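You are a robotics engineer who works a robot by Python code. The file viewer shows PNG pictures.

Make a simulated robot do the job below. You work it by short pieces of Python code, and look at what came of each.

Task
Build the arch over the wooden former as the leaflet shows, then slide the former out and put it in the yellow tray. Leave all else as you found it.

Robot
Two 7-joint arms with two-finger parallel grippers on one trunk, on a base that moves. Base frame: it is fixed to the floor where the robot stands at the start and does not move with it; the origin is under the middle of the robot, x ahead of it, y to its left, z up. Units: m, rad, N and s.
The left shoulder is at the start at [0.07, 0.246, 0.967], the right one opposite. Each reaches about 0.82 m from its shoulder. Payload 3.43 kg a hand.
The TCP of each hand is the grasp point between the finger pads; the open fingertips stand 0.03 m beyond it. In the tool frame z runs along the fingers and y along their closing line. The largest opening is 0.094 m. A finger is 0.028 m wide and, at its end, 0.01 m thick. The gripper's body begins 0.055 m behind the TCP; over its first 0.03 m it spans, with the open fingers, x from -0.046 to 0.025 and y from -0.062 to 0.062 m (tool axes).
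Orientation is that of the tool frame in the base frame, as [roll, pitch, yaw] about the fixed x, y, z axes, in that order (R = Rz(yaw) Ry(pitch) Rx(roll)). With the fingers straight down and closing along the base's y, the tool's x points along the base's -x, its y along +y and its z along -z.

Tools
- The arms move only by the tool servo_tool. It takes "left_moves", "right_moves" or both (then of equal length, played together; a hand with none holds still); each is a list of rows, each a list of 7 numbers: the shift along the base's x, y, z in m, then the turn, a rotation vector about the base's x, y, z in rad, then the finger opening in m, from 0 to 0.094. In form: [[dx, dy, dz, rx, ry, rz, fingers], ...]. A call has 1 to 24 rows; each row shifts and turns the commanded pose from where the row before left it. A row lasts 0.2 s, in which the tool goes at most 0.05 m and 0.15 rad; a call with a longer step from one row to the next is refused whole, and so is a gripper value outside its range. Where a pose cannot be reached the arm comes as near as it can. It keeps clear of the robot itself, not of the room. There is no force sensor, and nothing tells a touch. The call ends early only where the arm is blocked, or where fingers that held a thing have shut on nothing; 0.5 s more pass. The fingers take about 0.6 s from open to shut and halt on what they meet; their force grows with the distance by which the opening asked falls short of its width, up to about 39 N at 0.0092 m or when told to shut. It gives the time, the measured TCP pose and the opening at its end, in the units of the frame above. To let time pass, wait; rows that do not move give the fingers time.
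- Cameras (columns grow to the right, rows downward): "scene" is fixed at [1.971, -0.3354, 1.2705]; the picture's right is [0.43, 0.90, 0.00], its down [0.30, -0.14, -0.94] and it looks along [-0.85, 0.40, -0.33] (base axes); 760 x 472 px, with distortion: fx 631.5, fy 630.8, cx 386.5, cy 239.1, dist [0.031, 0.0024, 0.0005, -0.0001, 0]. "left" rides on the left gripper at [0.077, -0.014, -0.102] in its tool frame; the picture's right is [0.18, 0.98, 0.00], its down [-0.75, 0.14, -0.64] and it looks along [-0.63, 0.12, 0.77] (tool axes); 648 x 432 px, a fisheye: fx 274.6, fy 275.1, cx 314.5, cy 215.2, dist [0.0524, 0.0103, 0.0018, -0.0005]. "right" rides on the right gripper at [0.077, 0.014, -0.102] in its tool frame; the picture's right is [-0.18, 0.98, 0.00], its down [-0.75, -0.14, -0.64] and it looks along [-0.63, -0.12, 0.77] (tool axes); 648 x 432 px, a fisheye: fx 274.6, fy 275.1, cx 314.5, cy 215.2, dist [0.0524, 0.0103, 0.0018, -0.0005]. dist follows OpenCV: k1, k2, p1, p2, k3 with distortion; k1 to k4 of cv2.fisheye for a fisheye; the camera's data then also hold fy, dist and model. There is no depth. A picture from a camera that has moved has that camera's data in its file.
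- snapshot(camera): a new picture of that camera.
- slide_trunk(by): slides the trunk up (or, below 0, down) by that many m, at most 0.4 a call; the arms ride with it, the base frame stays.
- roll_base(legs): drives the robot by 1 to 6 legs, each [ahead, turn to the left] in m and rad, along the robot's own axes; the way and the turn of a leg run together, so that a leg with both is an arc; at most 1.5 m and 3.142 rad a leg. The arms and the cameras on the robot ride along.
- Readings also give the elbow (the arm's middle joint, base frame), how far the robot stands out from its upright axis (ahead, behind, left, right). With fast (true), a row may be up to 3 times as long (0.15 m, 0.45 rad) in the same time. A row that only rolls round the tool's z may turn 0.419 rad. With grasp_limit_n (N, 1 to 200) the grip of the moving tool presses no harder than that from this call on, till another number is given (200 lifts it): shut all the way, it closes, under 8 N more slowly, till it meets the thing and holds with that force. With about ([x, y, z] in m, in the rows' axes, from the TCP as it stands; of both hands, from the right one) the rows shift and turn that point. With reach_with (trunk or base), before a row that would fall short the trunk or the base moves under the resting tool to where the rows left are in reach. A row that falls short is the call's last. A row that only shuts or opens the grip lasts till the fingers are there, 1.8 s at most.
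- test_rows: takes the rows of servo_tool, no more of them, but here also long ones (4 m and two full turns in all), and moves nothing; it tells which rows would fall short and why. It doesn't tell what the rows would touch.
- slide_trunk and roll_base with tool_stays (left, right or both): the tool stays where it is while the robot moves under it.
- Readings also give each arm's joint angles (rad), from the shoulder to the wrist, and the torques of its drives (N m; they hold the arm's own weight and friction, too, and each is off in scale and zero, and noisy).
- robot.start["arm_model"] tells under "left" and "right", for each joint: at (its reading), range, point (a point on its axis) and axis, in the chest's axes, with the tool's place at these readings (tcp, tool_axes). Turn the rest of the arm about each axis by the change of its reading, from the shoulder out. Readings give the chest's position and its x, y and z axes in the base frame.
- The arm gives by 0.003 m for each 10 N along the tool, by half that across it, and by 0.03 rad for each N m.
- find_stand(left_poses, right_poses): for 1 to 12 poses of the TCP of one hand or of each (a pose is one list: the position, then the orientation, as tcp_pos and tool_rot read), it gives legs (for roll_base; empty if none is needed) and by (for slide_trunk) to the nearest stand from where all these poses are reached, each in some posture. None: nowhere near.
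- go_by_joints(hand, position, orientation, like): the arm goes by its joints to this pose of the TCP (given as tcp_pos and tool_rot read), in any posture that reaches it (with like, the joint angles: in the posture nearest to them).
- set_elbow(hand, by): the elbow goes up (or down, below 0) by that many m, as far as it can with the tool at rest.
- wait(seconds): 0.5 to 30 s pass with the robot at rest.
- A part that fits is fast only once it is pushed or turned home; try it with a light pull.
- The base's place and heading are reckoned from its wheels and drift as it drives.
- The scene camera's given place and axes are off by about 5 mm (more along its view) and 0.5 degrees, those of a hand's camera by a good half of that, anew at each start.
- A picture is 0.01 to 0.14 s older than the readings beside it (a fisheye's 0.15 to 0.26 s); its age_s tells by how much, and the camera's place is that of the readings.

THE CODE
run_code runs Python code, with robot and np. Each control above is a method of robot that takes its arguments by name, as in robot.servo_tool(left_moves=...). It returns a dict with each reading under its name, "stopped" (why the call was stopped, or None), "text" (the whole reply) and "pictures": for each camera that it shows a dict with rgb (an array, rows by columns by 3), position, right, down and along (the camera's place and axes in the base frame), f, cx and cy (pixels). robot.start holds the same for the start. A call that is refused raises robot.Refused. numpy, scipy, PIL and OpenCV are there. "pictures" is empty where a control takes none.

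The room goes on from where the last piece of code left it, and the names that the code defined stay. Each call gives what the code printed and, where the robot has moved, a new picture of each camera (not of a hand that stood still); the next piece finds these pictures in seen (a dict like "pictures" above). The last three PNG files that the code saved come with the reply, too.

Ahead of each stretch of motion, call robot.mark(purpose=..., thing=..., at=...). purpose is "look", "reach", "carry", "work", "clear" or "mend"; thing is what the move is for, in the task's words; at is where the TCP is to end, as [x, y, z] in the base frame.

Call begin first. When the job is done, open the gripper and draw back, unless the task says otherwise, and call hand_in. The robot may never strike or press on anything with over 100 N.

Request:
begin()

```text
The code runs in /workdir/runs/start0.
time: 0.0
left_tcp_pos: [0.4454, 0.2973, 0.9681]
left_tool_rot: [-3.141, 0.001, 3.141]
left_finger_gap: 0.0942
left_joint angles: [2.96, -0.321, -0.368, 1.845, 0.815, -1.494, -0.017]
left_joint torques: [9.67, 0.47, -2.93, -7.13, 0.04, -0.09, -0.03]
left_elbow: [0.1474, 0.1632, 1.236]
right_tcp_pos: [0.3487, -0.0817, 1.0645]
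right_tool_rot: [-3.141, 0.001, -3.141]
right_finger_gap: 0.0937
right_joint angles: [2.96, 0.417, 0.908, 1.815, 0.202, -1.881, 1.524]
right_joint torques: [8.32, 1.47, 3.4, -7.54, -0.1, -0.09, 0.07]
right_elbow: [0.1385, -0.345, 1.2351]
trunk travel left (down, up): [-0.547, 0.293]
robot x, y, heading: [-0.0015, 0.0024, -0.001]
stands out: [0.492, 0.272, 0.36, 0.415]
chest position: [0.0003, -0.0005, 0.9669]
chest axes: [[1.0, 0.0, -0.0001], [0.0, 1.0, 0.0], [0.0001, 0.0, 1.0]]
at 0 s; pictures: scene, right, left
```

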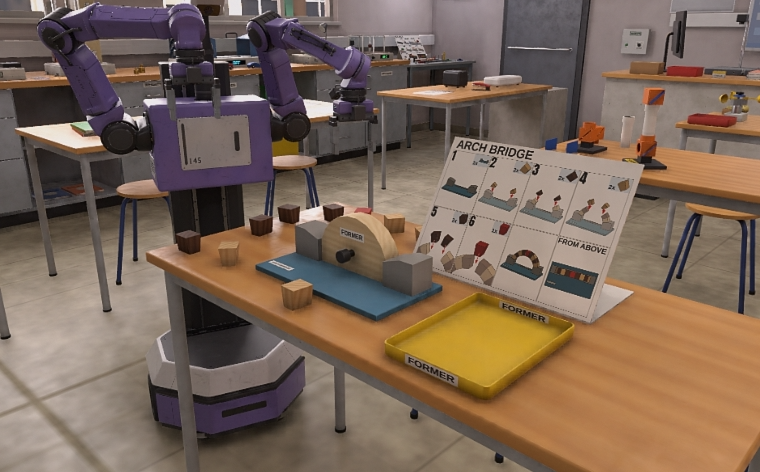

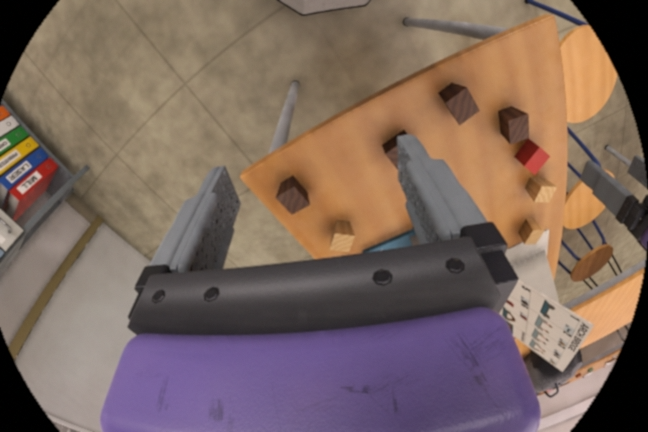

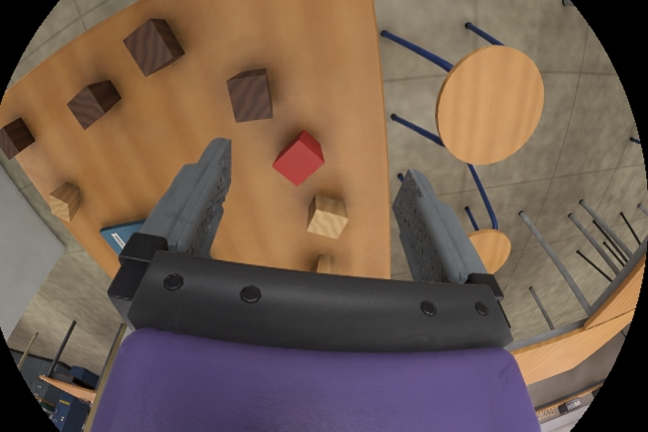

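```python
from PIL import Image
import cv2, os
print(robot.start.keys())
P=robot.start['pictures']
for k,v in P.items():
    print(k,{a:(b if a!='rgb' else b.shape) for a,b in v.items()})
print(robot.start['arm_model'])
def crop(img,box,s,name):
    im=Image.fromarray(img).crop(box)
    im=im.resize((int(im.width*s),int(im.height*s)),Image.BICUBIC); im.save(name)
sc=P['scene']['rgb']
crop(sc,(410,125,655,330),5,'a.png')
crop(sc,(160,185,460,335),4.5,'b.png')
```

```text
dict_keys(['stopped', 'text', 'time', 'left_tcp_pos', 'left_tool_rot', 'left_finger_gap', 'left_joint angles', 'left_joint torques', 'left_elbow', 'right_tcp_pos', 'right_tool_rot', 'right_finger_gap', 'right_joint angles', 'right_joint torques', 'right_elbow', 'trunk travel left (down, up)', 'robot x, y, heading', 'stands out', 'chest position', 'chest axes', 'pictures', 'arm_model'])
scene {'position': array([ 1.971 , -0.3354,  1.2705]), 'right': array([0.4287, 0.9035, 0.    ]), 'down': array([ 0.3008, -0.1427, -0.943 ]), 'along': array([-0.8519,  0.4042, -0.3329]), 'f': 631.5, 'cx': 386.5, 'cy': 239.1, 'fy': 630.8, 'dist': array([ 0.031 ,  0.0024,  0.0005, -0.0001,  0.    ]), 'model': 'radial', 'age_s': 0.026, 'rgb': (472, 760, 3)}
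right {'position': array([ 0.2709, -0.067 ,  1.1666]), 'right': array([0.1833, 0.983 , 0.0022]), 'down': array([ 0.7534, -0.1419,  0.642 ]), 'along': array([ 0.6316, -0.1159, -0.7667]), 'f': 274.6, 'cx': 314.5, 'cy': 215.2, 'fy': 275.1, 'dist': array([ 0.0524,  0.0103,  0.0018, -0.0005]), 'model': 'fisheye', 'age_s': 0.182, 'rgb': (432, 648, 3)}
left {'position': array([0.369 , 0.2839, 1.0726]), 'right': array([-1.844e-01,  9.829e-01, -8.000e-04]), 'down': array([0.7523, 0.1416, 0.6434]), 'along': array([ 0.6325,  0.118 , -0.7655]), 'f': 274.6, 'cx': 314.5, 'cy': 215.2, 'fy': 275.1, 'dist': array([ 0.0524,  0.0103,  0.0018, -0.0005]), 'model': 'fisheye', 'age_s': 0.232, 'rgb': (432, 648, 3)}
{'left': {'at': [2.96008, -0.32114, -0.36879, 1.84499, 0.81577, -1.49453, -0.01693], 'range': [[-1.15192, 2.96706], [-0.40143, 2.56563], [-2.56563, 2.56563], [0.03491, 2.51327], [-2.86234, 2.86234], [-2.86234, 2.86234], [-3.00197, 3.00197]], 'point': [[0.0699, 0.1771, 0.0001], [0.0699, 0.2463, 0.0001], [0.0848, 0.2189, 0.0811], [0.1473, 0.165, 0.2686], [0.2514, 0.2031, 0.262], [0.4462, 0.2975, 0.1921], [0.4462, 0.2975, 0.1371]], 'axis': [[0.0, -1.0, 0.0], [-0.9836, 0.0, 0.1804], [-0.1712, 0.3157, -0.9333], [-0.3015, 0.8851, 0.3547], [-0.8566, -0.4148, 0.307], [0.0146, -0.8659, 0.5001], [-0.0003, -0.0001, 1.0]], 'slides': [False, False, False, False, False, False, False], 'tcp': [0.4463, 0.2975, 0.0021], 'tool_axes': [[-1.0, -0.0001, -0.0003], [-0.0001, 1.0, 0.0001], [0.0003, 0.0001, -1.0]]}, 'right': {'at': [2.96008, 0.41678, 0.90792, 1.81497, 0.20316, -1.88129, 1.5228], 'range': [[-1.15192, 2.96706], [-0.40143, 2.56563], [-2.56563, 2.56563], [0.03491, 2.51327], [-2.86234, 2.86234], [-2.86234, 2.86234], [-3.00197, 3.00197]], 'point': [[0.0699, -0.1771, 0.0001], [0.0699, -0.2463, 0.0001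], [0.0842, -0.2814, 0.0782], [0.1373, -0.3421, 0.2665], [0.2114, -0.2633, 0.2916], [0.3486, -0.082, 0.2869], [0.3487, -0.082, 0.2319]], 'axis': [[0.0, -1.0, 0.0], [0.9836, 0.0, -0.1804], [0.165, -0.4048, 0.8994], [-0.7303, 0.5628, 0.3873], [0.6034, 0.7972, -0.0206], [0.8652, -0.0404, -0.4998], [0.0004, 0.0002, -1.0]], 'slides': [False, False, False, False, False, False, False], 'tcp': [0.3487, -0.0819, 0.0969], 'tool_axes': [[-1.0, -0.0012, -0.0004], [-0.0012, 1.0, 0.0002], [0.0004, 0.0002, -1.0]]}}
at 0 s; pictures: a.png, b.png
```

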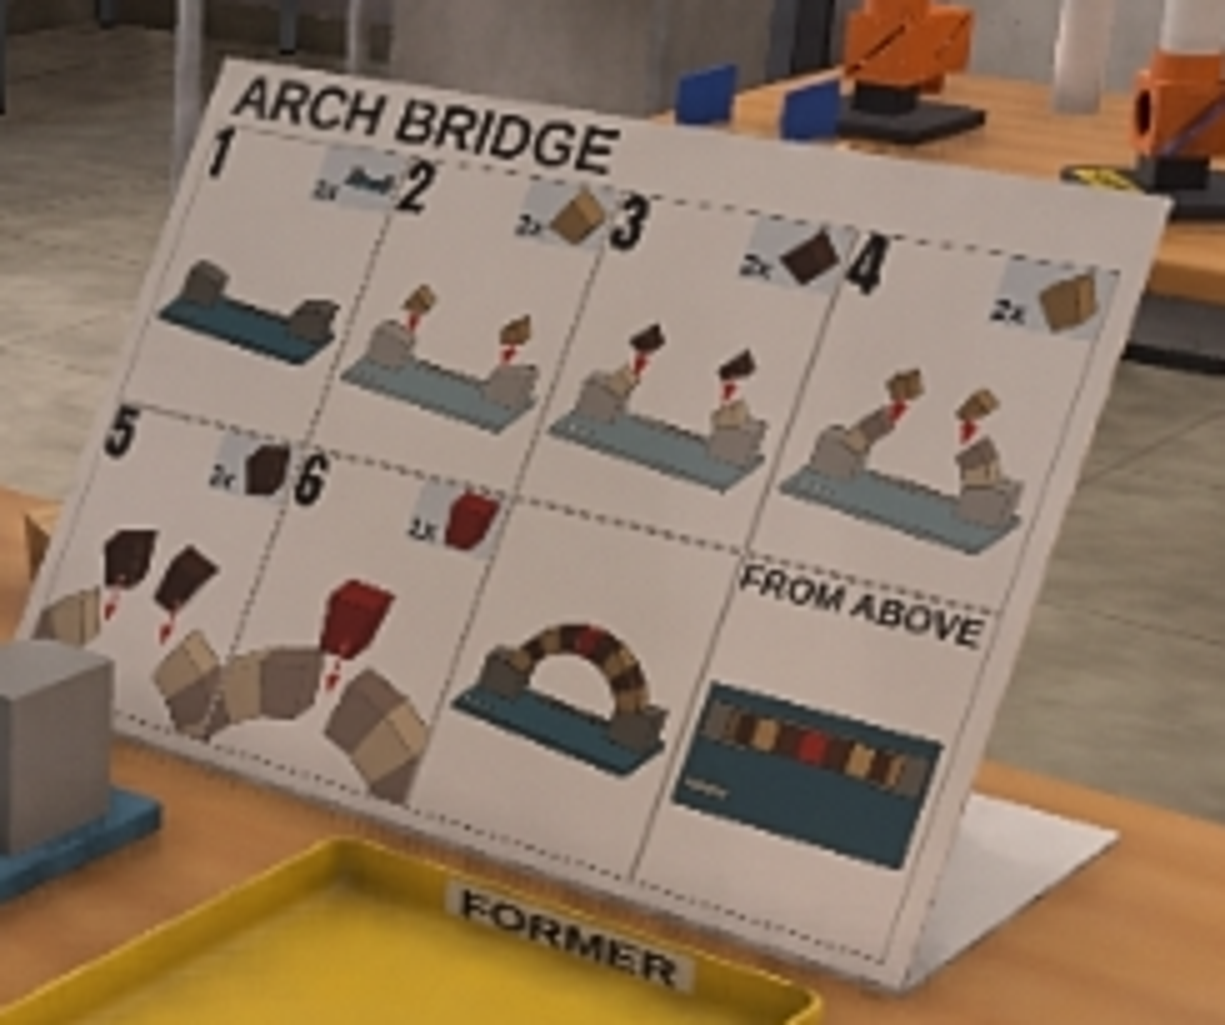

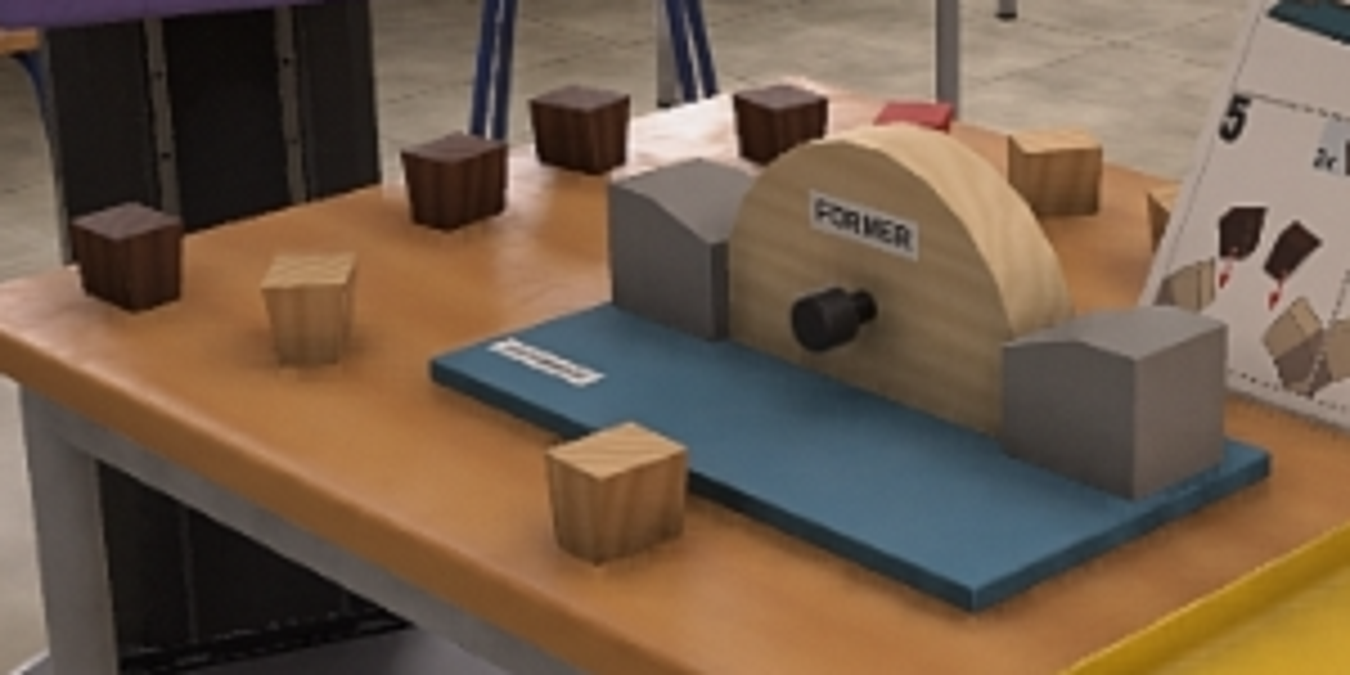

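```python
from scipy.spatial.transform import Rotation as Rot
from scipy.optimize import least_squares
np.set_printoptions(precision=4,suppress=True,linewidth=150)
def camR(c):
    M=np.array([c['right'],c['down'],c['along']],float)
    u,s,vt=np.linalg.svd(M); return u@vt
def Kof(c): return np.array([[c['f'],0,c['cx']],[0,c['fy'],c['cy']],[0,0,1.]])
def proj(c,X):
    X=np.atleast_2d(np.array(X,float)); Y=(X-c['position'])@camR(c).T
    if c['model']=='fisheye':
        r=np.hypot(Y[:,0],Y[:,1]); th=np.arctan2(r,Y[:,2]); k=c['dist']
        td=th*(1+k[0]*th**2+k[1]*th**4+k[2]*th**6+k[3]*th**8)
        s=td/np.maximum(r,1e-12)
        return np.c_[c['f']*Y[:,0]*s+c['cx'],c['fy']*Y[:,1]*s+c['cy']]
    p,_=cv2.projectPoints(Y,np.zeros(3),np.zeros(3),Kof(c),np.array(c['dist'],float))
    return p.reshape(-1,2)
def ray(c,uv):
    uv=np.atleast_2d(np.array(uv,float))
    if c['model']=='fisheye':
        x=(uv[:,0]-c['cx'])/c['f']; y=(uv[:,1]-c['cy'])/c['fy']; td=np.hypot(x,y); th=td.copy(); k=c['dist']
        for i in range(30): th=td/(1+k[0]*th**2+k[1]*th**4+k[2]*th**6+k[3]*th**8)
        s=np.sin(th)/np.maximum(td,1e-12); d=np.c_[x*s,y*s,np.cos(th)]
    else:
        n=cv2.undistortPoints(uv.reshape(-1,1,2),Kof(c),np.array(c['dist'],float)).reshape(-1,2)
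        d=np.c_[n,np.ones(len(n))]; d/=np.linalg.norm(d,axis=1)[:,None]
    return d@camR(c)
def onz(c,uv,z):
    d=ray(c,uv); t=(z-c['position'][2])/d[:,2]; return c['position']+d*t[:,None]
def tri(obs):
    A=np.zeros((3,3));b=np.zeros(3)
    for c,uv in obs:
        d=ray(c,uv)[0]; M=np.eye(3)-np.outer(d,d); A+=M; b+=M@c['position']
    X=np.linalg.solve(A,b)
    return X,[np.round(proj(c,X)[0]-uv,1) for c,uv in obs]
from PIL import ImageDraw
def zoom(c,box,s,name,step=10,pts=None,lines=None,gam=1.0):
    img=c['rgb'] if isinstance(c,dict) else c
    if gam!=1: img=(255*(img/255.)**gam).astype(np.uint8)
    im=Image.fromarray(img).crop(box); im=im.resize((int(im.width*s),int(im.height*s)),Image.BICUBIC)
    d=ImageDraw.Draw(im)
    f=lambda p:((p[0]-box[0]+.5)*s,(p[1]-box[1]+.5)*s)
    if step:
        for u in range((box[0]//step+1)*step,box[2],step):
            x=f((u,0))[0]; d.line([(x,0),(x,7)],fill=(0,255,255)); d.text((x-8,8),str(u),fill=(0,255,255))
        for v in range((box[1]//step+1)*step,box[3],step):
            y=f((0,v))[1]; d.line([(0,y),(7,y)],fill=(0,255,255)); d.text((9,y-5),str(v),fill=(0,255,255))
        for u in range((box[0]//step+1)*step,box[2],step):
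            for v in range((box[1]//step+1)*step,box[3],step):
                x,y=f((u,v)); d.rectangle([x-.5,y-.5,x+.5,y+.5],fill=(0,255,255))
    if lines is not None:
        for l in lines: d.line([f(p) for p in l],fill=(0,255,0),width=1)
    if pts is not None:
        for p in pts:
            x,y=f(p); d.ellipse([x-2,y-2,x+2,y+2],outline=(255,0,255))
    if name: im.save(name)
    return im
S0,L0,R0=P['scene'],P['left'],P['right']
# average several scene pictures to cut the grain
acc=[robot.snapshot(camera='scene')['pictures']['scene']['rgb'].astype(float) for i in range(4)]
print([np.abs(a-acc[0]).mean() for a in acc])
zoom(L0,(0,0,400,290),3.5,'a.png',20,gam=.8)
zoom(R0,(230,0,600,290),3.8,'b.png',20,gam=.8)
zoom(S0,(245,195,450,330),7,'c.png',10)
```

```text
[np.float64(0.0), np.float64(0.8004023565269105), np.float64(0.8006476732084449), np.float64(0.8000315938150461)]
at 0 s; pictures: a.png, b.png, c.png
```

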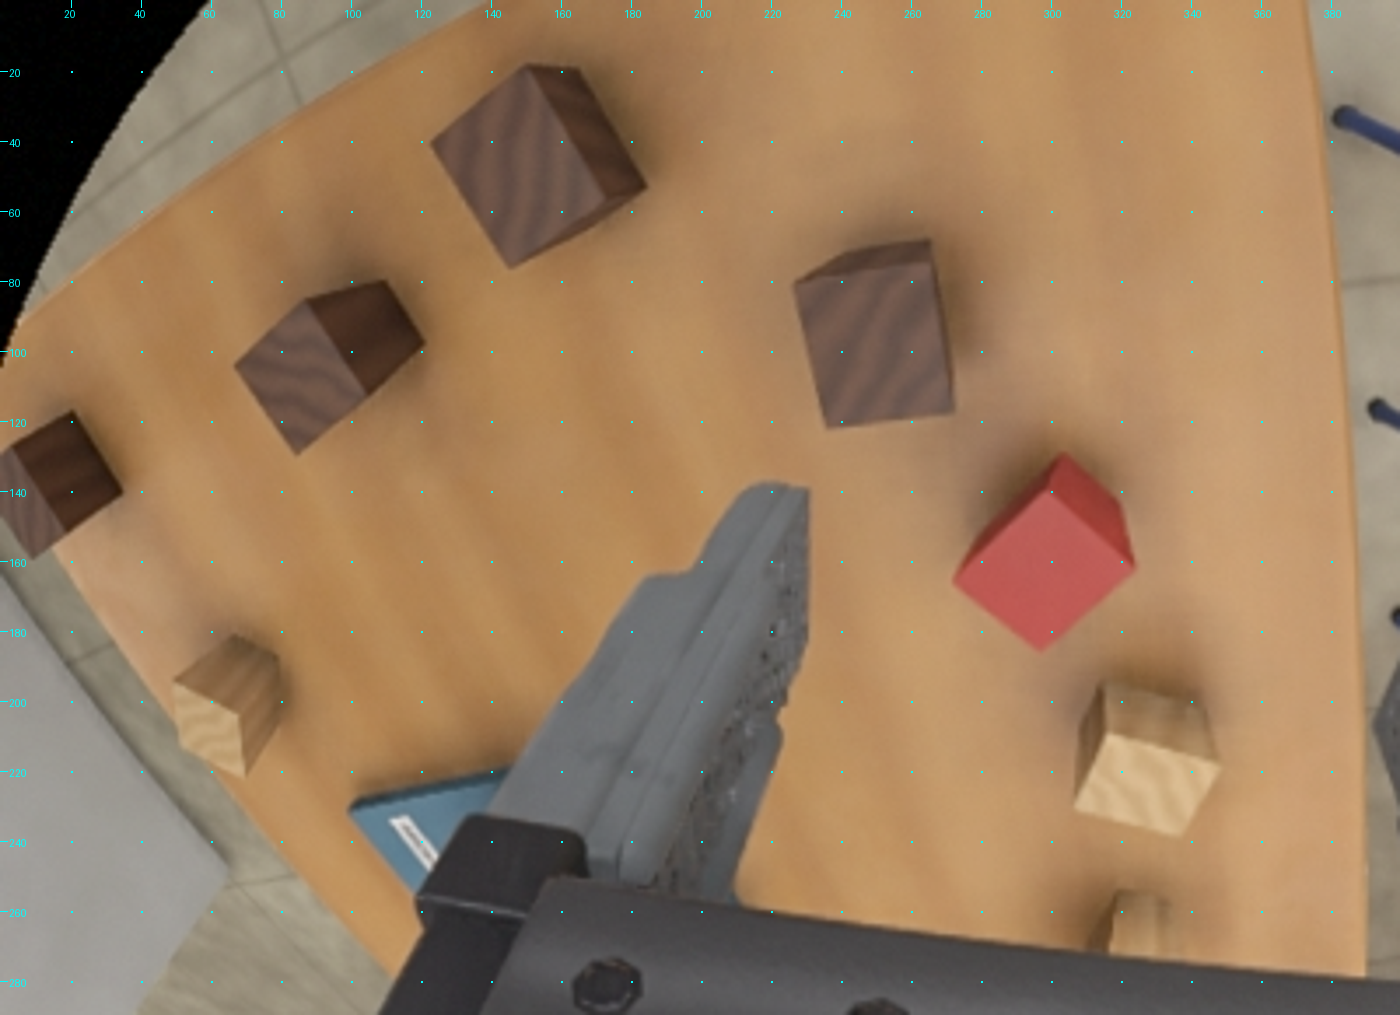

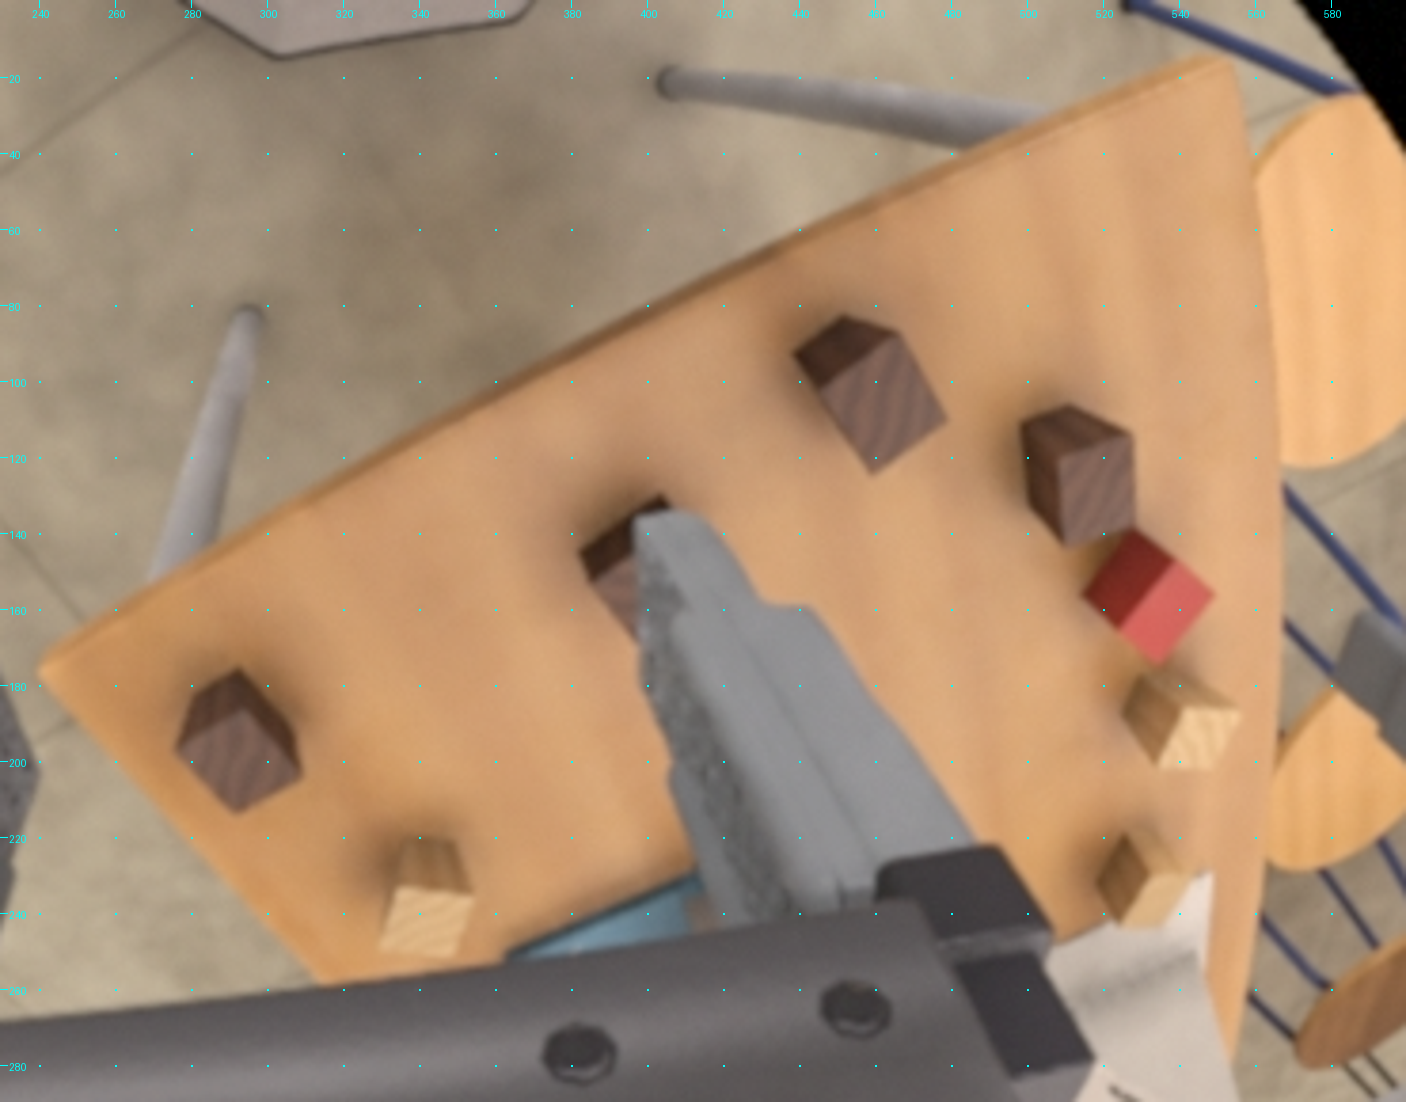

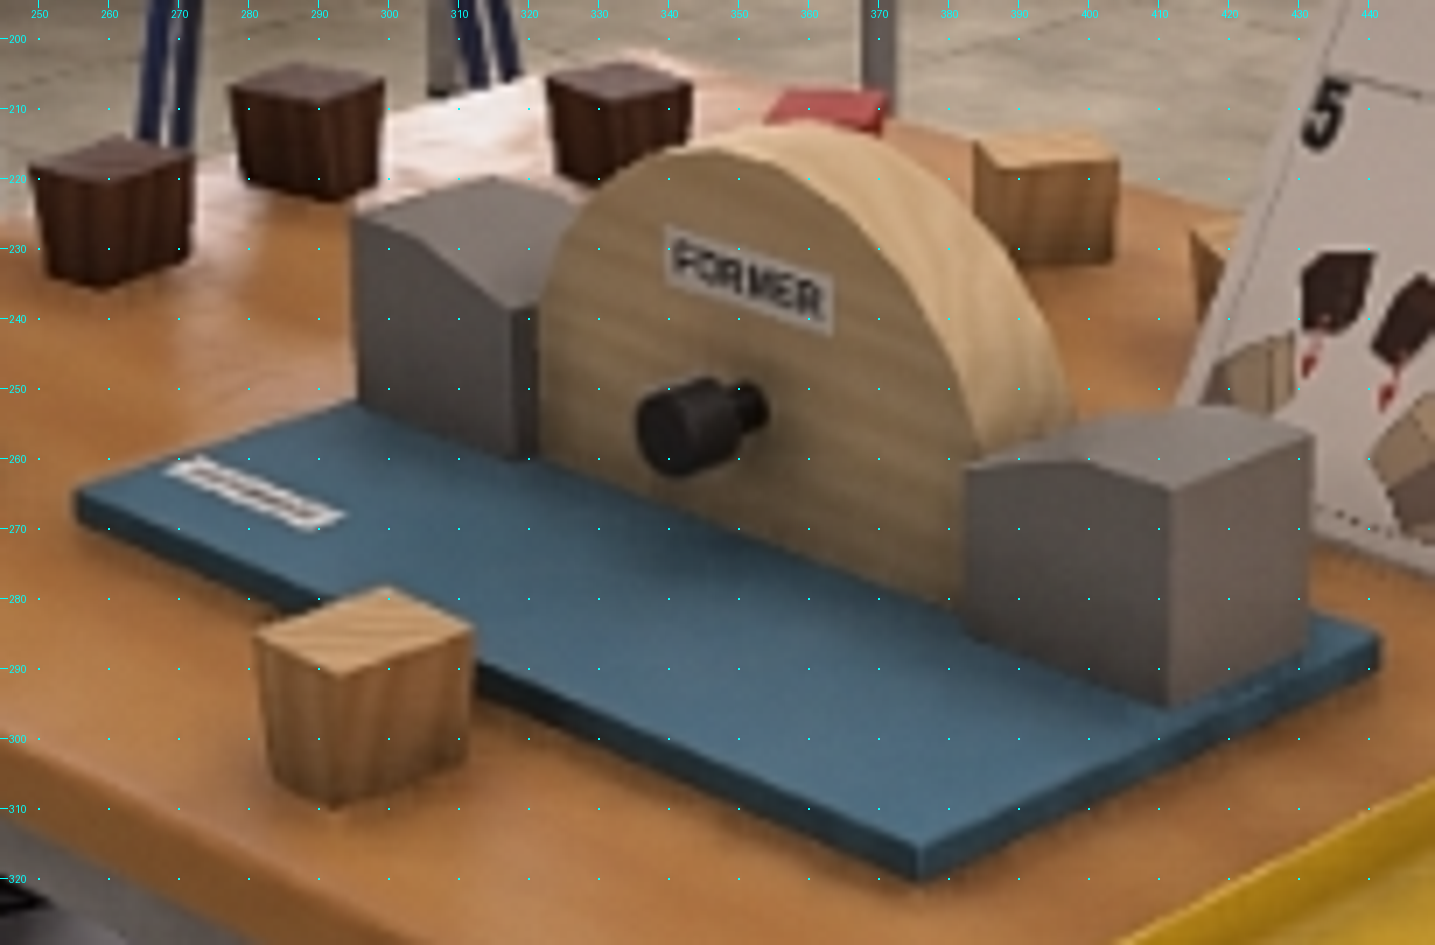

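```python
def zz(pts,s,b): return np.array(pts,float)/s+np.array(b)-.5
l=lambda p:zz(p,3.5,(0,0)); r=lambda p:zz(p,3.8,(230,0)); s_=lambda p:zz(p,7,(245,195))
print(tri([(L0,l((528,65))),(R0,r((899,334)))]))
print(tri([(L0,l((512,269))),(R0,r((873,473))),(S0,s_((328,101)))]))
print(tri([(L0,l((1136,567))),(R0,r((1214,595))),(S0,s_((887,91)))]))
print(tri([(L0,l((1063,452))),(R0,r((1135,528)))]))
print(tri([(L0,l((931,239))),(R0,r((1069,403)))]))
print(tri([(L0,l((350,808))),(R0,r((507,958))),(S0,s_((76,492)))]))
zoom(S0,(140,215,260,285),10,'a.png',10)
zoom(S0,(370,270,650,410),5,'b.png',10)
zoom(S0,(0,0,760,472),2,'c.png',40)
```

```text
(array([0.3819, 0.128 , 0.8025]), [array([-0. ,  0.1]), array([ 0. , -0.1])])
(array([0.4401, 0.1193, 0.7989]), [array([ 0.9, -1.6]), array([-2.1,  0.8]), array([ 0.8, -0.8])])
(array([0.5135, 0.3181, 0.7988]), [array([-3.2, -2.1]), array([-1.4, -0.6]), array([ 2.2, -1.4])])
(array([0.4955, 0.2936, 0.7622]), [array([-0. ,  0.1]), array([ 0., -0.])])
(array([0.4303, 0.2409, 0.7607]), [array([ 0.1, -0.3]), array([-0. ,  0.2])])
(array([ 0.7202, -0.0472,  0.7714]), [array([ 0.6, -2.2]), array([-1.6,  1.6]), array([ 1.8, -0.7])])
at 0 s; pictures: a.png, b.png, c.png
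```

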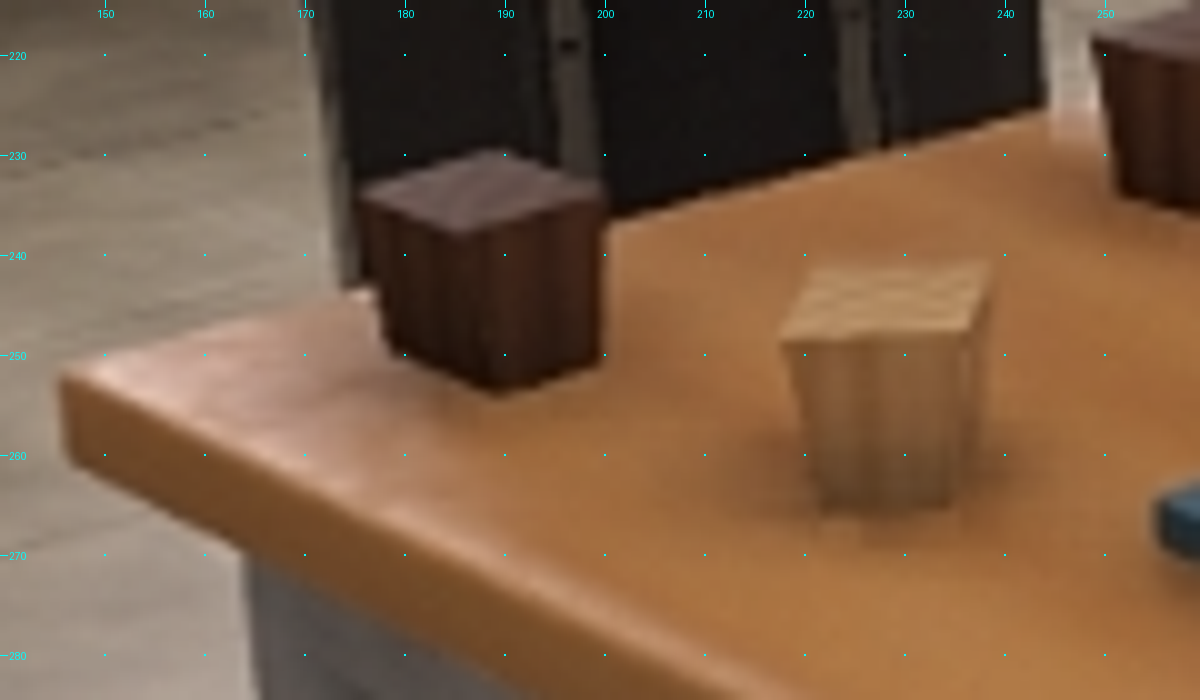

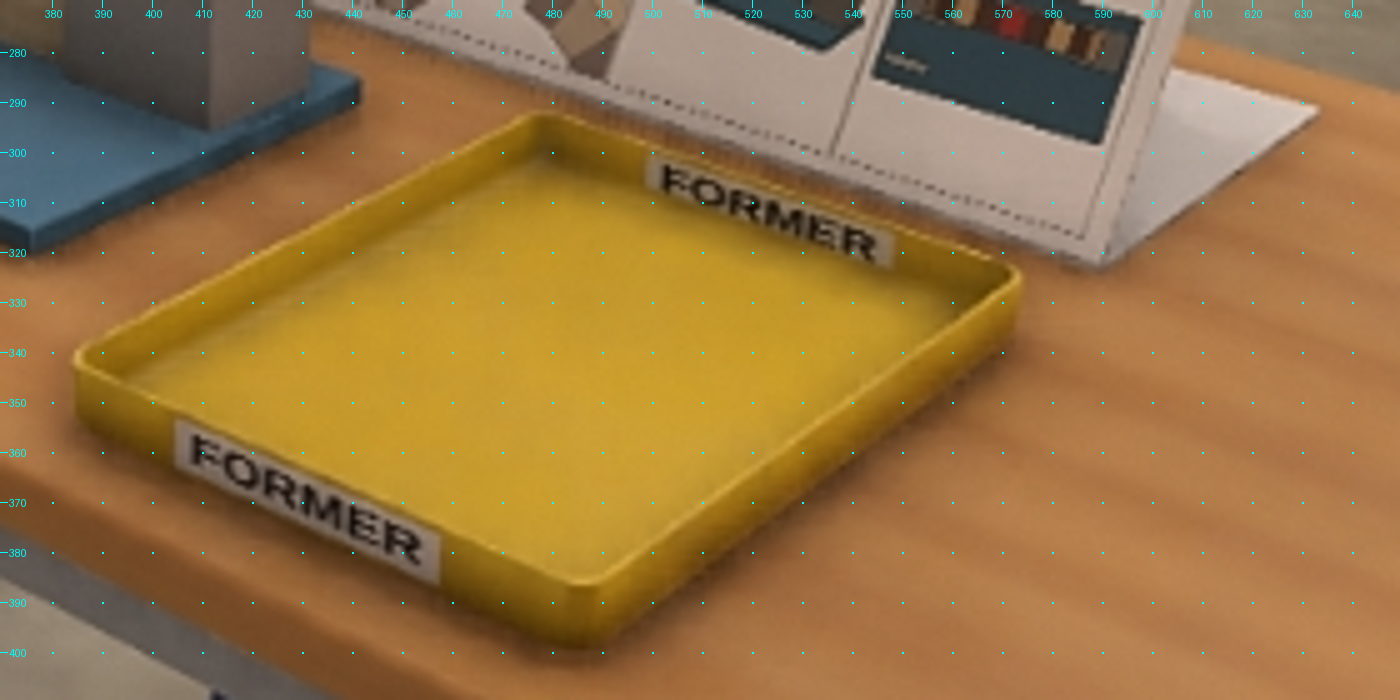

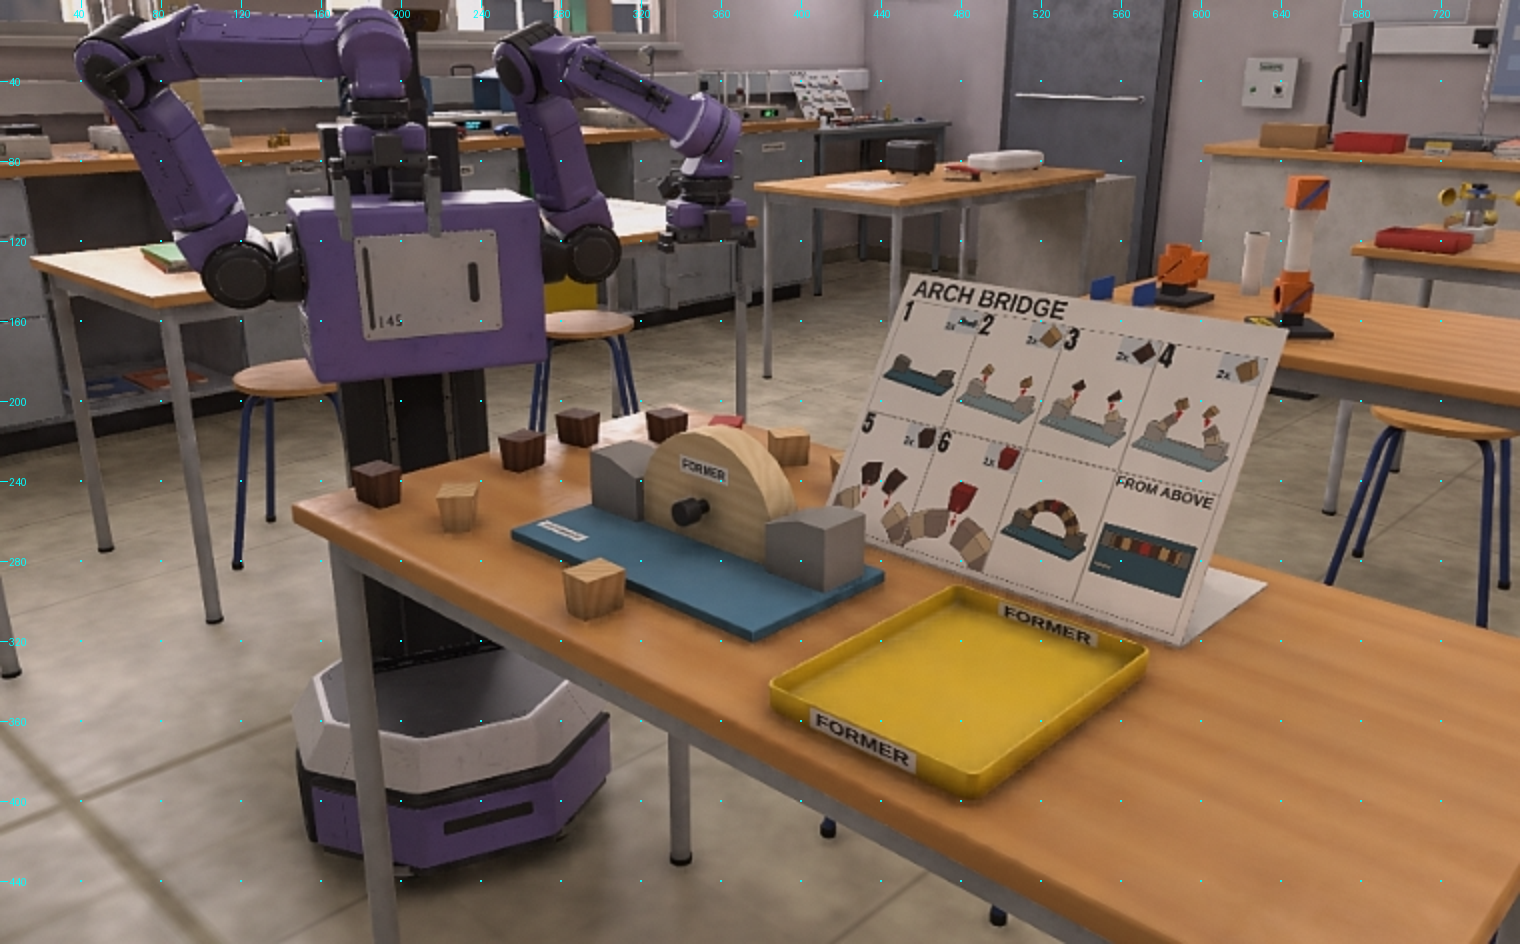

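```python
s2=lambda p:zz(p,10,(140,215))
OBS={
'D1':[('L',l([(17,450),(66,532),(33,559)]),l([(74,411),(122,493)])),('R',r([(238,707),(303,775),(238,814),(176,748)]),r([(239,668),(285,717),(188,705)])),('S',s2([(356,193),(500,148),(606,190),(456,235)]),s2([(388,355),(498,397),(602,368)]))],
'D2':[('L',l([(306,299),(234,364),(297,455),(367,396)]),l([(385,280),(426,342)])),('R',r([(581,552)])[:0],r([(579,551),(662,494)])),('S',s_([(29,166),(117,137),(194,151),(109,181)]),s_([(45,275),(104,287),(191,260)]))],
'D3':[('L',l([(528,65),(431,143),(512,269),(606,205)]),l([(579,68),(648,186)])),('R',r([(899,334),(948,420),(873,473),(822,384)]),r([(845,315),(793,354)])),('S',s_([(229,85),(294,63),(385,79),(328,101)]),s_([(245,183),(335,200),(380,182)]))],
'D4':[('L',l([(794,284),(934,262),(955,411),(827,429)]),l([(838,252),(931,239)])),('R',r([(1058,455),(1132,432),(1135,525),(1066,547)]),r([(1020,424),(1069,403),(1027,500)])),('S',s_([(546,80),(620,62),(694,81),(620,100)]),s_([(557,178)]))],
'K':[('L',l([(1050,490),(1136,567),(1040,651),(952,580)]),l([(1063,452),(1121,505)])),('R',r([(1173,555),(1214,595),(1157,664),(1119,625)]),r([(1135,528),(1083,593)])),('S',s_([(785,89),(887,91),(882,121),(766,120)]),np.zeros((0,2)))],
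'L1':[('L',l([(1106,733),(1222,765),(1181,836),(1074,806)]),l([(1105,678),(1203,703)])),('R',r([(1185,707),(1241,712),(1211,769),(1157,767)]),r([(1153,672),(1193,671),(1123,715)])),('S',s_([(974,141),(1085,130),(1119,157),(1005,168)]),s_([(1113,262)]))],
'L2':[('R',r([(1150,875),(1192,880),(1162,925),(1122,925)]),r([(1127,833),(1098,880)])),('S',s_([(1189,231)]),np.zeros((0,2)))],
'L3':[('L',l([(174,681),(238,713),(246,778),(180,745)]),l([(235,632),(277,657),(280,710)])),('R',r([(398,885),(473,894),(453,958),(379,950)]),r([(406,838),(456,843)])),('S',s2([(779,341),(812,269),(992,262),(971,333)]),s2([(822,515),(952,508)]))],
'L4':[('S',s_([(255,635),(386,586),(474,627),(338,677)]),s_([(270,775),(333,808),(467,760)]))],
}
CAM0={'L':L0,'R':R0,'S':S0}
def Rz(a): return Rot.from_euler('z',a).as_matrix()
def bverts(sh):
    wt,wb,d,h=sh   # x: taper direction, y: depth (parallel faces); origin bottom centre
    return np.array([[-wt/2,-d/2,h],[wt/2,-d/2,h],[wt/2,d/2,h],[-wt/2,d/2,h],[-wb/2,-d/2,0],[wb/2,-d/2,0],[wb/2,d/2,0],[-wb/2,d/2,0]])
def bworld(p,sh,zt): return bverts(sh)@Rz(p[2]).T+[p[0],p[1],zt]
def adj(c,e):
    c=dict(c); M=camR(c)@Rot.from_rotvec(e[3:]).as_matrix().T
    c['right'],c['down'],c['along']=M; c['position']=c['position']+e[:3]; return c
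def bres(name,p,sh,zt,cams):
    V=bworld(p,sh,zt); out=[]
    for cn,top,bot in OBS[name]:
        q=proj(cams[cn],V)
        for pts,qq in((top,q[:4]),(bot,q[4:])):
            for u in pts:
                dd=qq-u; out+=list(dd[np.argmin((dd**2).sum(1))])
    return np.array(out)
sh0=[.046,.032,.045,.04]; B={}
for n in OBS:
    cn,top,_=max(OBS[n],key=lambda o:len(o[1])); c0=onz(CAM0[cn],top,.801).mean(0)
    fits=[least_squares(lambda p:bres(n,p,sh0,.761,CAM0),[c0[0],c0[1],a],x_scale=[.01,.01,.3]) for a in np.arange(0,np.pi,.3)]
    f=min(fits,key=lambda f:f.cost); B[n]=f.x; print(n,f.x[:2],np.degrees(f.x[2])%180,f.cost,sorted(set(round(g.cost) for g in fits))[:3])
names=list(OBS)
def allres(x):
    sh=x[:4];zt=x[4]; E=x[5:23].reshape(3,6)
    cams={k:adj(CAM0[k],E[i]) for i,k in enumerate('LRS')}
    out=[bres(n,x[23+3*i:26+3*i],sh,zt,cams)/.5 for i,n in enumerate(names)]
    out+=[E[:2,:3].ravel()/.002,E[:2,3:].ravel()/.004,E[2,:3]/.005,E[2,3:]/.007]
    return np.concatenate(out)
x0=np.r_[sh0,.761,np.zeros(18),np.concatenate([B[n] for n in names])]
f=least_squares(allres,x0,x_scale=.01,loss='soft_l1'); x=f.x
print(x[:5],x[5:23].reshape(3,6),np.sqrt(np.mean(f.fun**2))*.5)
sh=x[:4];zt=x[4];E0=x[5:23].reshape(3,6); cams={k:adj(CAM0[k],E0[i]) for i,k in enumerate('LRS')}
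for i,n in enumerate(names):
    B[n]=x[23+3*i:26+3*i]
    g=least_squares(lambda p:bres(n,p[:3],p[3:],zt,cams),np.r_[B[n],sh],x_scale=.01)
    print(n,B[n][:2],np.degrees(B[n][2])%180,np.abs(bres(n,B[n],sh,zt,cams)).max().round(1),'own shape',g.x[3:])
S=cams['S']
print('plate top',onz(S,s_([(76,492),(920,848),(1380,635)]),zt+.012),'bot',onz(S,s_([(77,522),(920,884),(1380,670)]),zt))
print('abut bot',onz(S,s_([(358,402),(513,461),(968,632),(1170,709),(1305,648)]),zt+.012))
s3=lambda p:zz(p,5,(370,270)); s4=lambda p:zz(p,2,(0,0))
print('tray',onz(S,s3([(60,362),(540,105),(1035,272),(588,595)]),zt+.025))
print('leaflet',onz(S,s3([(1103,268),(1320,108),(320,5)]),zt))
print('table',onz(S,s4([(294,503),(672,404),(1519,636),(1519,860),(1215,943)]),zt),onz(cams['R'],r([(38,668),(1232,54)]),zt))
```

```text
D1 [ 0.5371 -0.1572] 114.38193671347923 90.34859339489687 [90, 137]
D2 [0.4804 0.0279] 29.776229232112374 47.04134233530867 [47, 150]
D3 [0.4114 0.1227] 122.06265128883425 81.86922758926666 [82, 179]
D4 [0.4555 0.2334] 105.47480655189716 65.62908534295295 [66, 154]
K [0.5218 0.2929] 53.91963789376845 45.065755393172864 [45, 109, 589]
L1 [0.6039 0.343 ] 170.4311493914771 81.1763322361212 [81, 98, 703]
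L2 [0.7291 0.3641] 78.47252204670627 18.98224342058578 [19, 30, 34]
L3 [ 0.6516 -0.0883] 68.41387964848893 64.388953924254 [64, 137]
L4 [ 0.9263 -0.0247] 16.164601762674035 4.680575377721117 [5, 20]
[0.0382 0.0274 0.0437 0.0401 0.7618] [[-0.0008 -0.0011 -0.0041  0.0058  0.0011 -0.0015]
 [ 0.0007  0.0013  0.0029 -0.0023  0.0049  0.002 ]
 [ 0.0008 -0.0004  0.001   0.0091  0.0007 -0.0023]] 0.6624185073949966
D1 [ 0.5339 -0.152 ] 114.5635142750317 3.7 own shape [0.0375 0.0286 0.0418 0.0394]
D2 [0.4765 0.0339] 31.102840346389975 0.7 own shape [0.0382 0.0268 0.0441 0.0402]
D3 [0.4092 0.1267] 123.3637429383278 1.8 own shape [0.0373 0.0275 0.0444 0.0399]
D4 [0.453 0.235] 105.91174049898981 2.1 own shape [0.0386 0.0287 0.044  0.0397]
K [0.5183 0.2932] 55.061692701614476 2.2 own shape [0.0389 0.0274 0.0435 0.0395]
L1 [0.6    0.3439] 170.64400037005333 3.7 own shape [0.0379 0.0305 0.0427 0.0405]
L2 [0.7258 0.3645] 79.743189231819 1.7 own shape [0.0378 0.0202 0.0387 0.0402]
L3 [ 0.6469 -0.083 ] 69.52733005301195 2.8 own shape [0.039  0.0262 0.0432 0.0404]
L4 [ 0.9198 -0.016 ] 18.69239715989833 0.4 own shape [0.0376 0.0282 0.0446 0.04  ]
plate top [[ 0.7181 -0.0433  0.7738]
 [ 1.0486  0.0884  0.7738]
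 [ 0.9788  0.2638  0.7738]] bot [[ 0.7127 -0.0424  0.7618]
 [ 1.0452  0.09    0.7618]
 [ 0.9767  0.2655  0.7618]]
abut bot [[0.6777 0.0589 0.7738]
 [0.7482 0.0865 0.7738]
 [0.9286 0.1583 0.7738]
 [0.9992 0.1859 0.7738]
 [0.9781 0.2399 0.7738]]
tray [[1.162  0.0462 0.7868]
 [1.0548 0.2974 0.7868]
 [1.2415 0.3728 0.7868]
 [1.3446 0.1228 0.7868]]
leaflet [[1.2114 0.4336 0.7618]
 [1.1379 0.6124 0.7618]
 [0.8784 0.3026 0.7618]]
table [[ 0.4997 -0.2405  0.7618]
 [ 0.2836  0.3074  0.7618]
 [ 1.319   0.7293  0.7618]
 [ 1.5408  0.4177  0.7618]
 [ 1.5208  0.1759  0.7618]] [[ 0.4905 -0.2411  0.7618]
 [ 0.2733  0.31    0.7618]]
at 0 s; pictures: none, as the robot has not moved
```

```python
for it in range(2):
    for n in names:
        fits=[least_squares(lambda p:bres(n,p,sh,zt,cams),[B[n][0],B[n][1],a],x_scale=[.01,.01,.3]) for a in np.arange(0,np.pi,.3)]
        f=min(fits,key=lambda f:f.cost); B[n]=f.x
        if it: print(n,f.x[:2],np.degrees(f.x[2])%180,sorted(set((round(g.cost,1),round(np.degrees(g.x[2])%180)) for g in fits))[:3])
    x[23:]=np.concatenate([B[n] for n in names])
    f=least_squares(allres,x,x_scale=.01,loss='soft_l1'); x=f.x
    print(x[:5],x[5:23].reshape(3,6),np.sqrt(np.mean(f.fun**2))*.5)
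    sh=x[:4].copy();zt=x[4];E0=x[5:23].reshape(3,6).copy(); cams={k:adj(CAM0[k],E0[i]) for i,k in enumerate('LRS')}
    for i,n in enumerate(names): B[n]=x[23+3*i:26+3*i].copy()
for n in names:
    g=least_squares(lambda p:bres(n,p[:3],p[3:],zt,cams),np.r_[B[n],sh],x_scale=.01)
    print(n,B[n][:2],np.degrees(B[n][2])%180,np.abs(bres(n,B[n],sh,zt,cams)).max().round(1),'own shape',g.x[3:])
ED=[(0,1),(1,2),(2,3),(3,0),(4,5),(5,6),(6,7),(7,4),(0,4),(1,5),(2,6),(3,7)]
def blines(c,V): 
    q=proj(c,V); return [[q[a],q[b]] for a,b in ED]
for k,box,s,fn in (('L',(0,0,400,290),3.5,'a.png'),('R',(230,0,600,290),3.8,'b.png'),('S',(165,190,440,320),5.5,'c.png')):
    zoom(cams[k],box,s,fn,0,lines=sum([blines(cams[k],bworld(B[n],sh,zt)) for n in names],[]))
```

```text
[0.0382 0.0274 0.0437 0.0401 0.7618] [[-0.0008 -0.0011 -0.0041  0.0058  0.0011 -0.0015]
 [ 0.0007  0.0013  0.0029 -0.0023  0.0049  0.002 ]
 [ 0.0008 -0.0004  0.001   0.0091  0.0007 -0.0023]] 0.6624186278580546
D1 [ 0.5338 -0.1522] 115.19719418994823 [(np.float64(19.8), 115), (np.float64(104.8), 28)]
D2 [0.4765 0.0339] 31.09972136056249 [(np.float64(1.2), 31), (np.float64(147.0), 121)]
D3 [0.4092 0.1267] 122.91769933684624 [(np.float64(4.4), 123), (np.float64(209.3), 32), (np.float64(881.8), 6)]
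D4 [0.453 0.235] 105.79855889164865 [(np.float64(8.0), 106), (np.float64(168.4), 16)]
K [0.5183 0.2933] 55.32557289934132 [(np.float64(6.1), 55), (np.float64(124.8), 144)]
L1 [0.5997 0.344 ] 170.69090412478775 [(np.float64(11.1), 171), (np.float64(72.4), 83)]
L2 [0.7262 0.3647] 79.01296135020593 [(np.float64(4.0), 79), (np.float64(13.2), 162)]
L3 [ 0.6465 -0.0829] 69.54650853855125 [(np.float64(6.7), 70), (np.float64(94.7), 160)]
L4 [ 0.9197 -0.016 ] 18.73101600055215 [(np.float64(0.4), 19), (np.float64(26.7), 103), (np.float64(152.7), 63)]
[0.0382 0.0274 0.0437 0.0401 0.7618] [[-0.0008 -0.0011 -0.0041  0.0058  0.0011 -0.0015]
 [ 0.0007  0.0013  0.0029 -0.0023  0.0049  0.002 ]
 [ 0.0008 -0.0004  0.001   0.0091  0.0007 -0.0023]] 0.6624186266551249
D1 [ 0.5339 -0.152 ] 114.56351061382584 3.7 own shape [0.0375 0.0286 0.0418 0.0394]
D2 [0.4765 0.0339] 31.10284069159364 0.7 own shape [0.0382 0.0268 0.0441 0.0402]
D3 [0.4092 0.1267] 123.36374346369404 1.8 own shape [0.0373 0.0275 0.0444 0.0399]
D4 [0.453 0.235] 105.91174127437155 2.1 own shape [0.0386 0.0287 0.044  0.0397]
K [0.5183 0.2932] 55.0616935224904 2.2 own shape [0.0389 0.0274 0.0435 0.0395]
L1 [0.6    0.3439] 170.64400034987258 3.7 own shape [0.0379 0.0305 0.0427 0.0405]
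L2 [0.7258 0.3645] 79.74332151332776 1.7 own shape [0.0378 0.0202 0.0387 0.0402]
L3 [ 0.6469 -0.083 ] 69.5273290890947 2.8 own shape [0.039  0.0262 0.0432 0.0404]
L4 [ 0.9198 -0.016 ] 18.692406329148124 0.4 own shape [0.0376 0.0282 0.0446 0.04  ]
at 0 s; pictures: a.png, b.png, c.png
```

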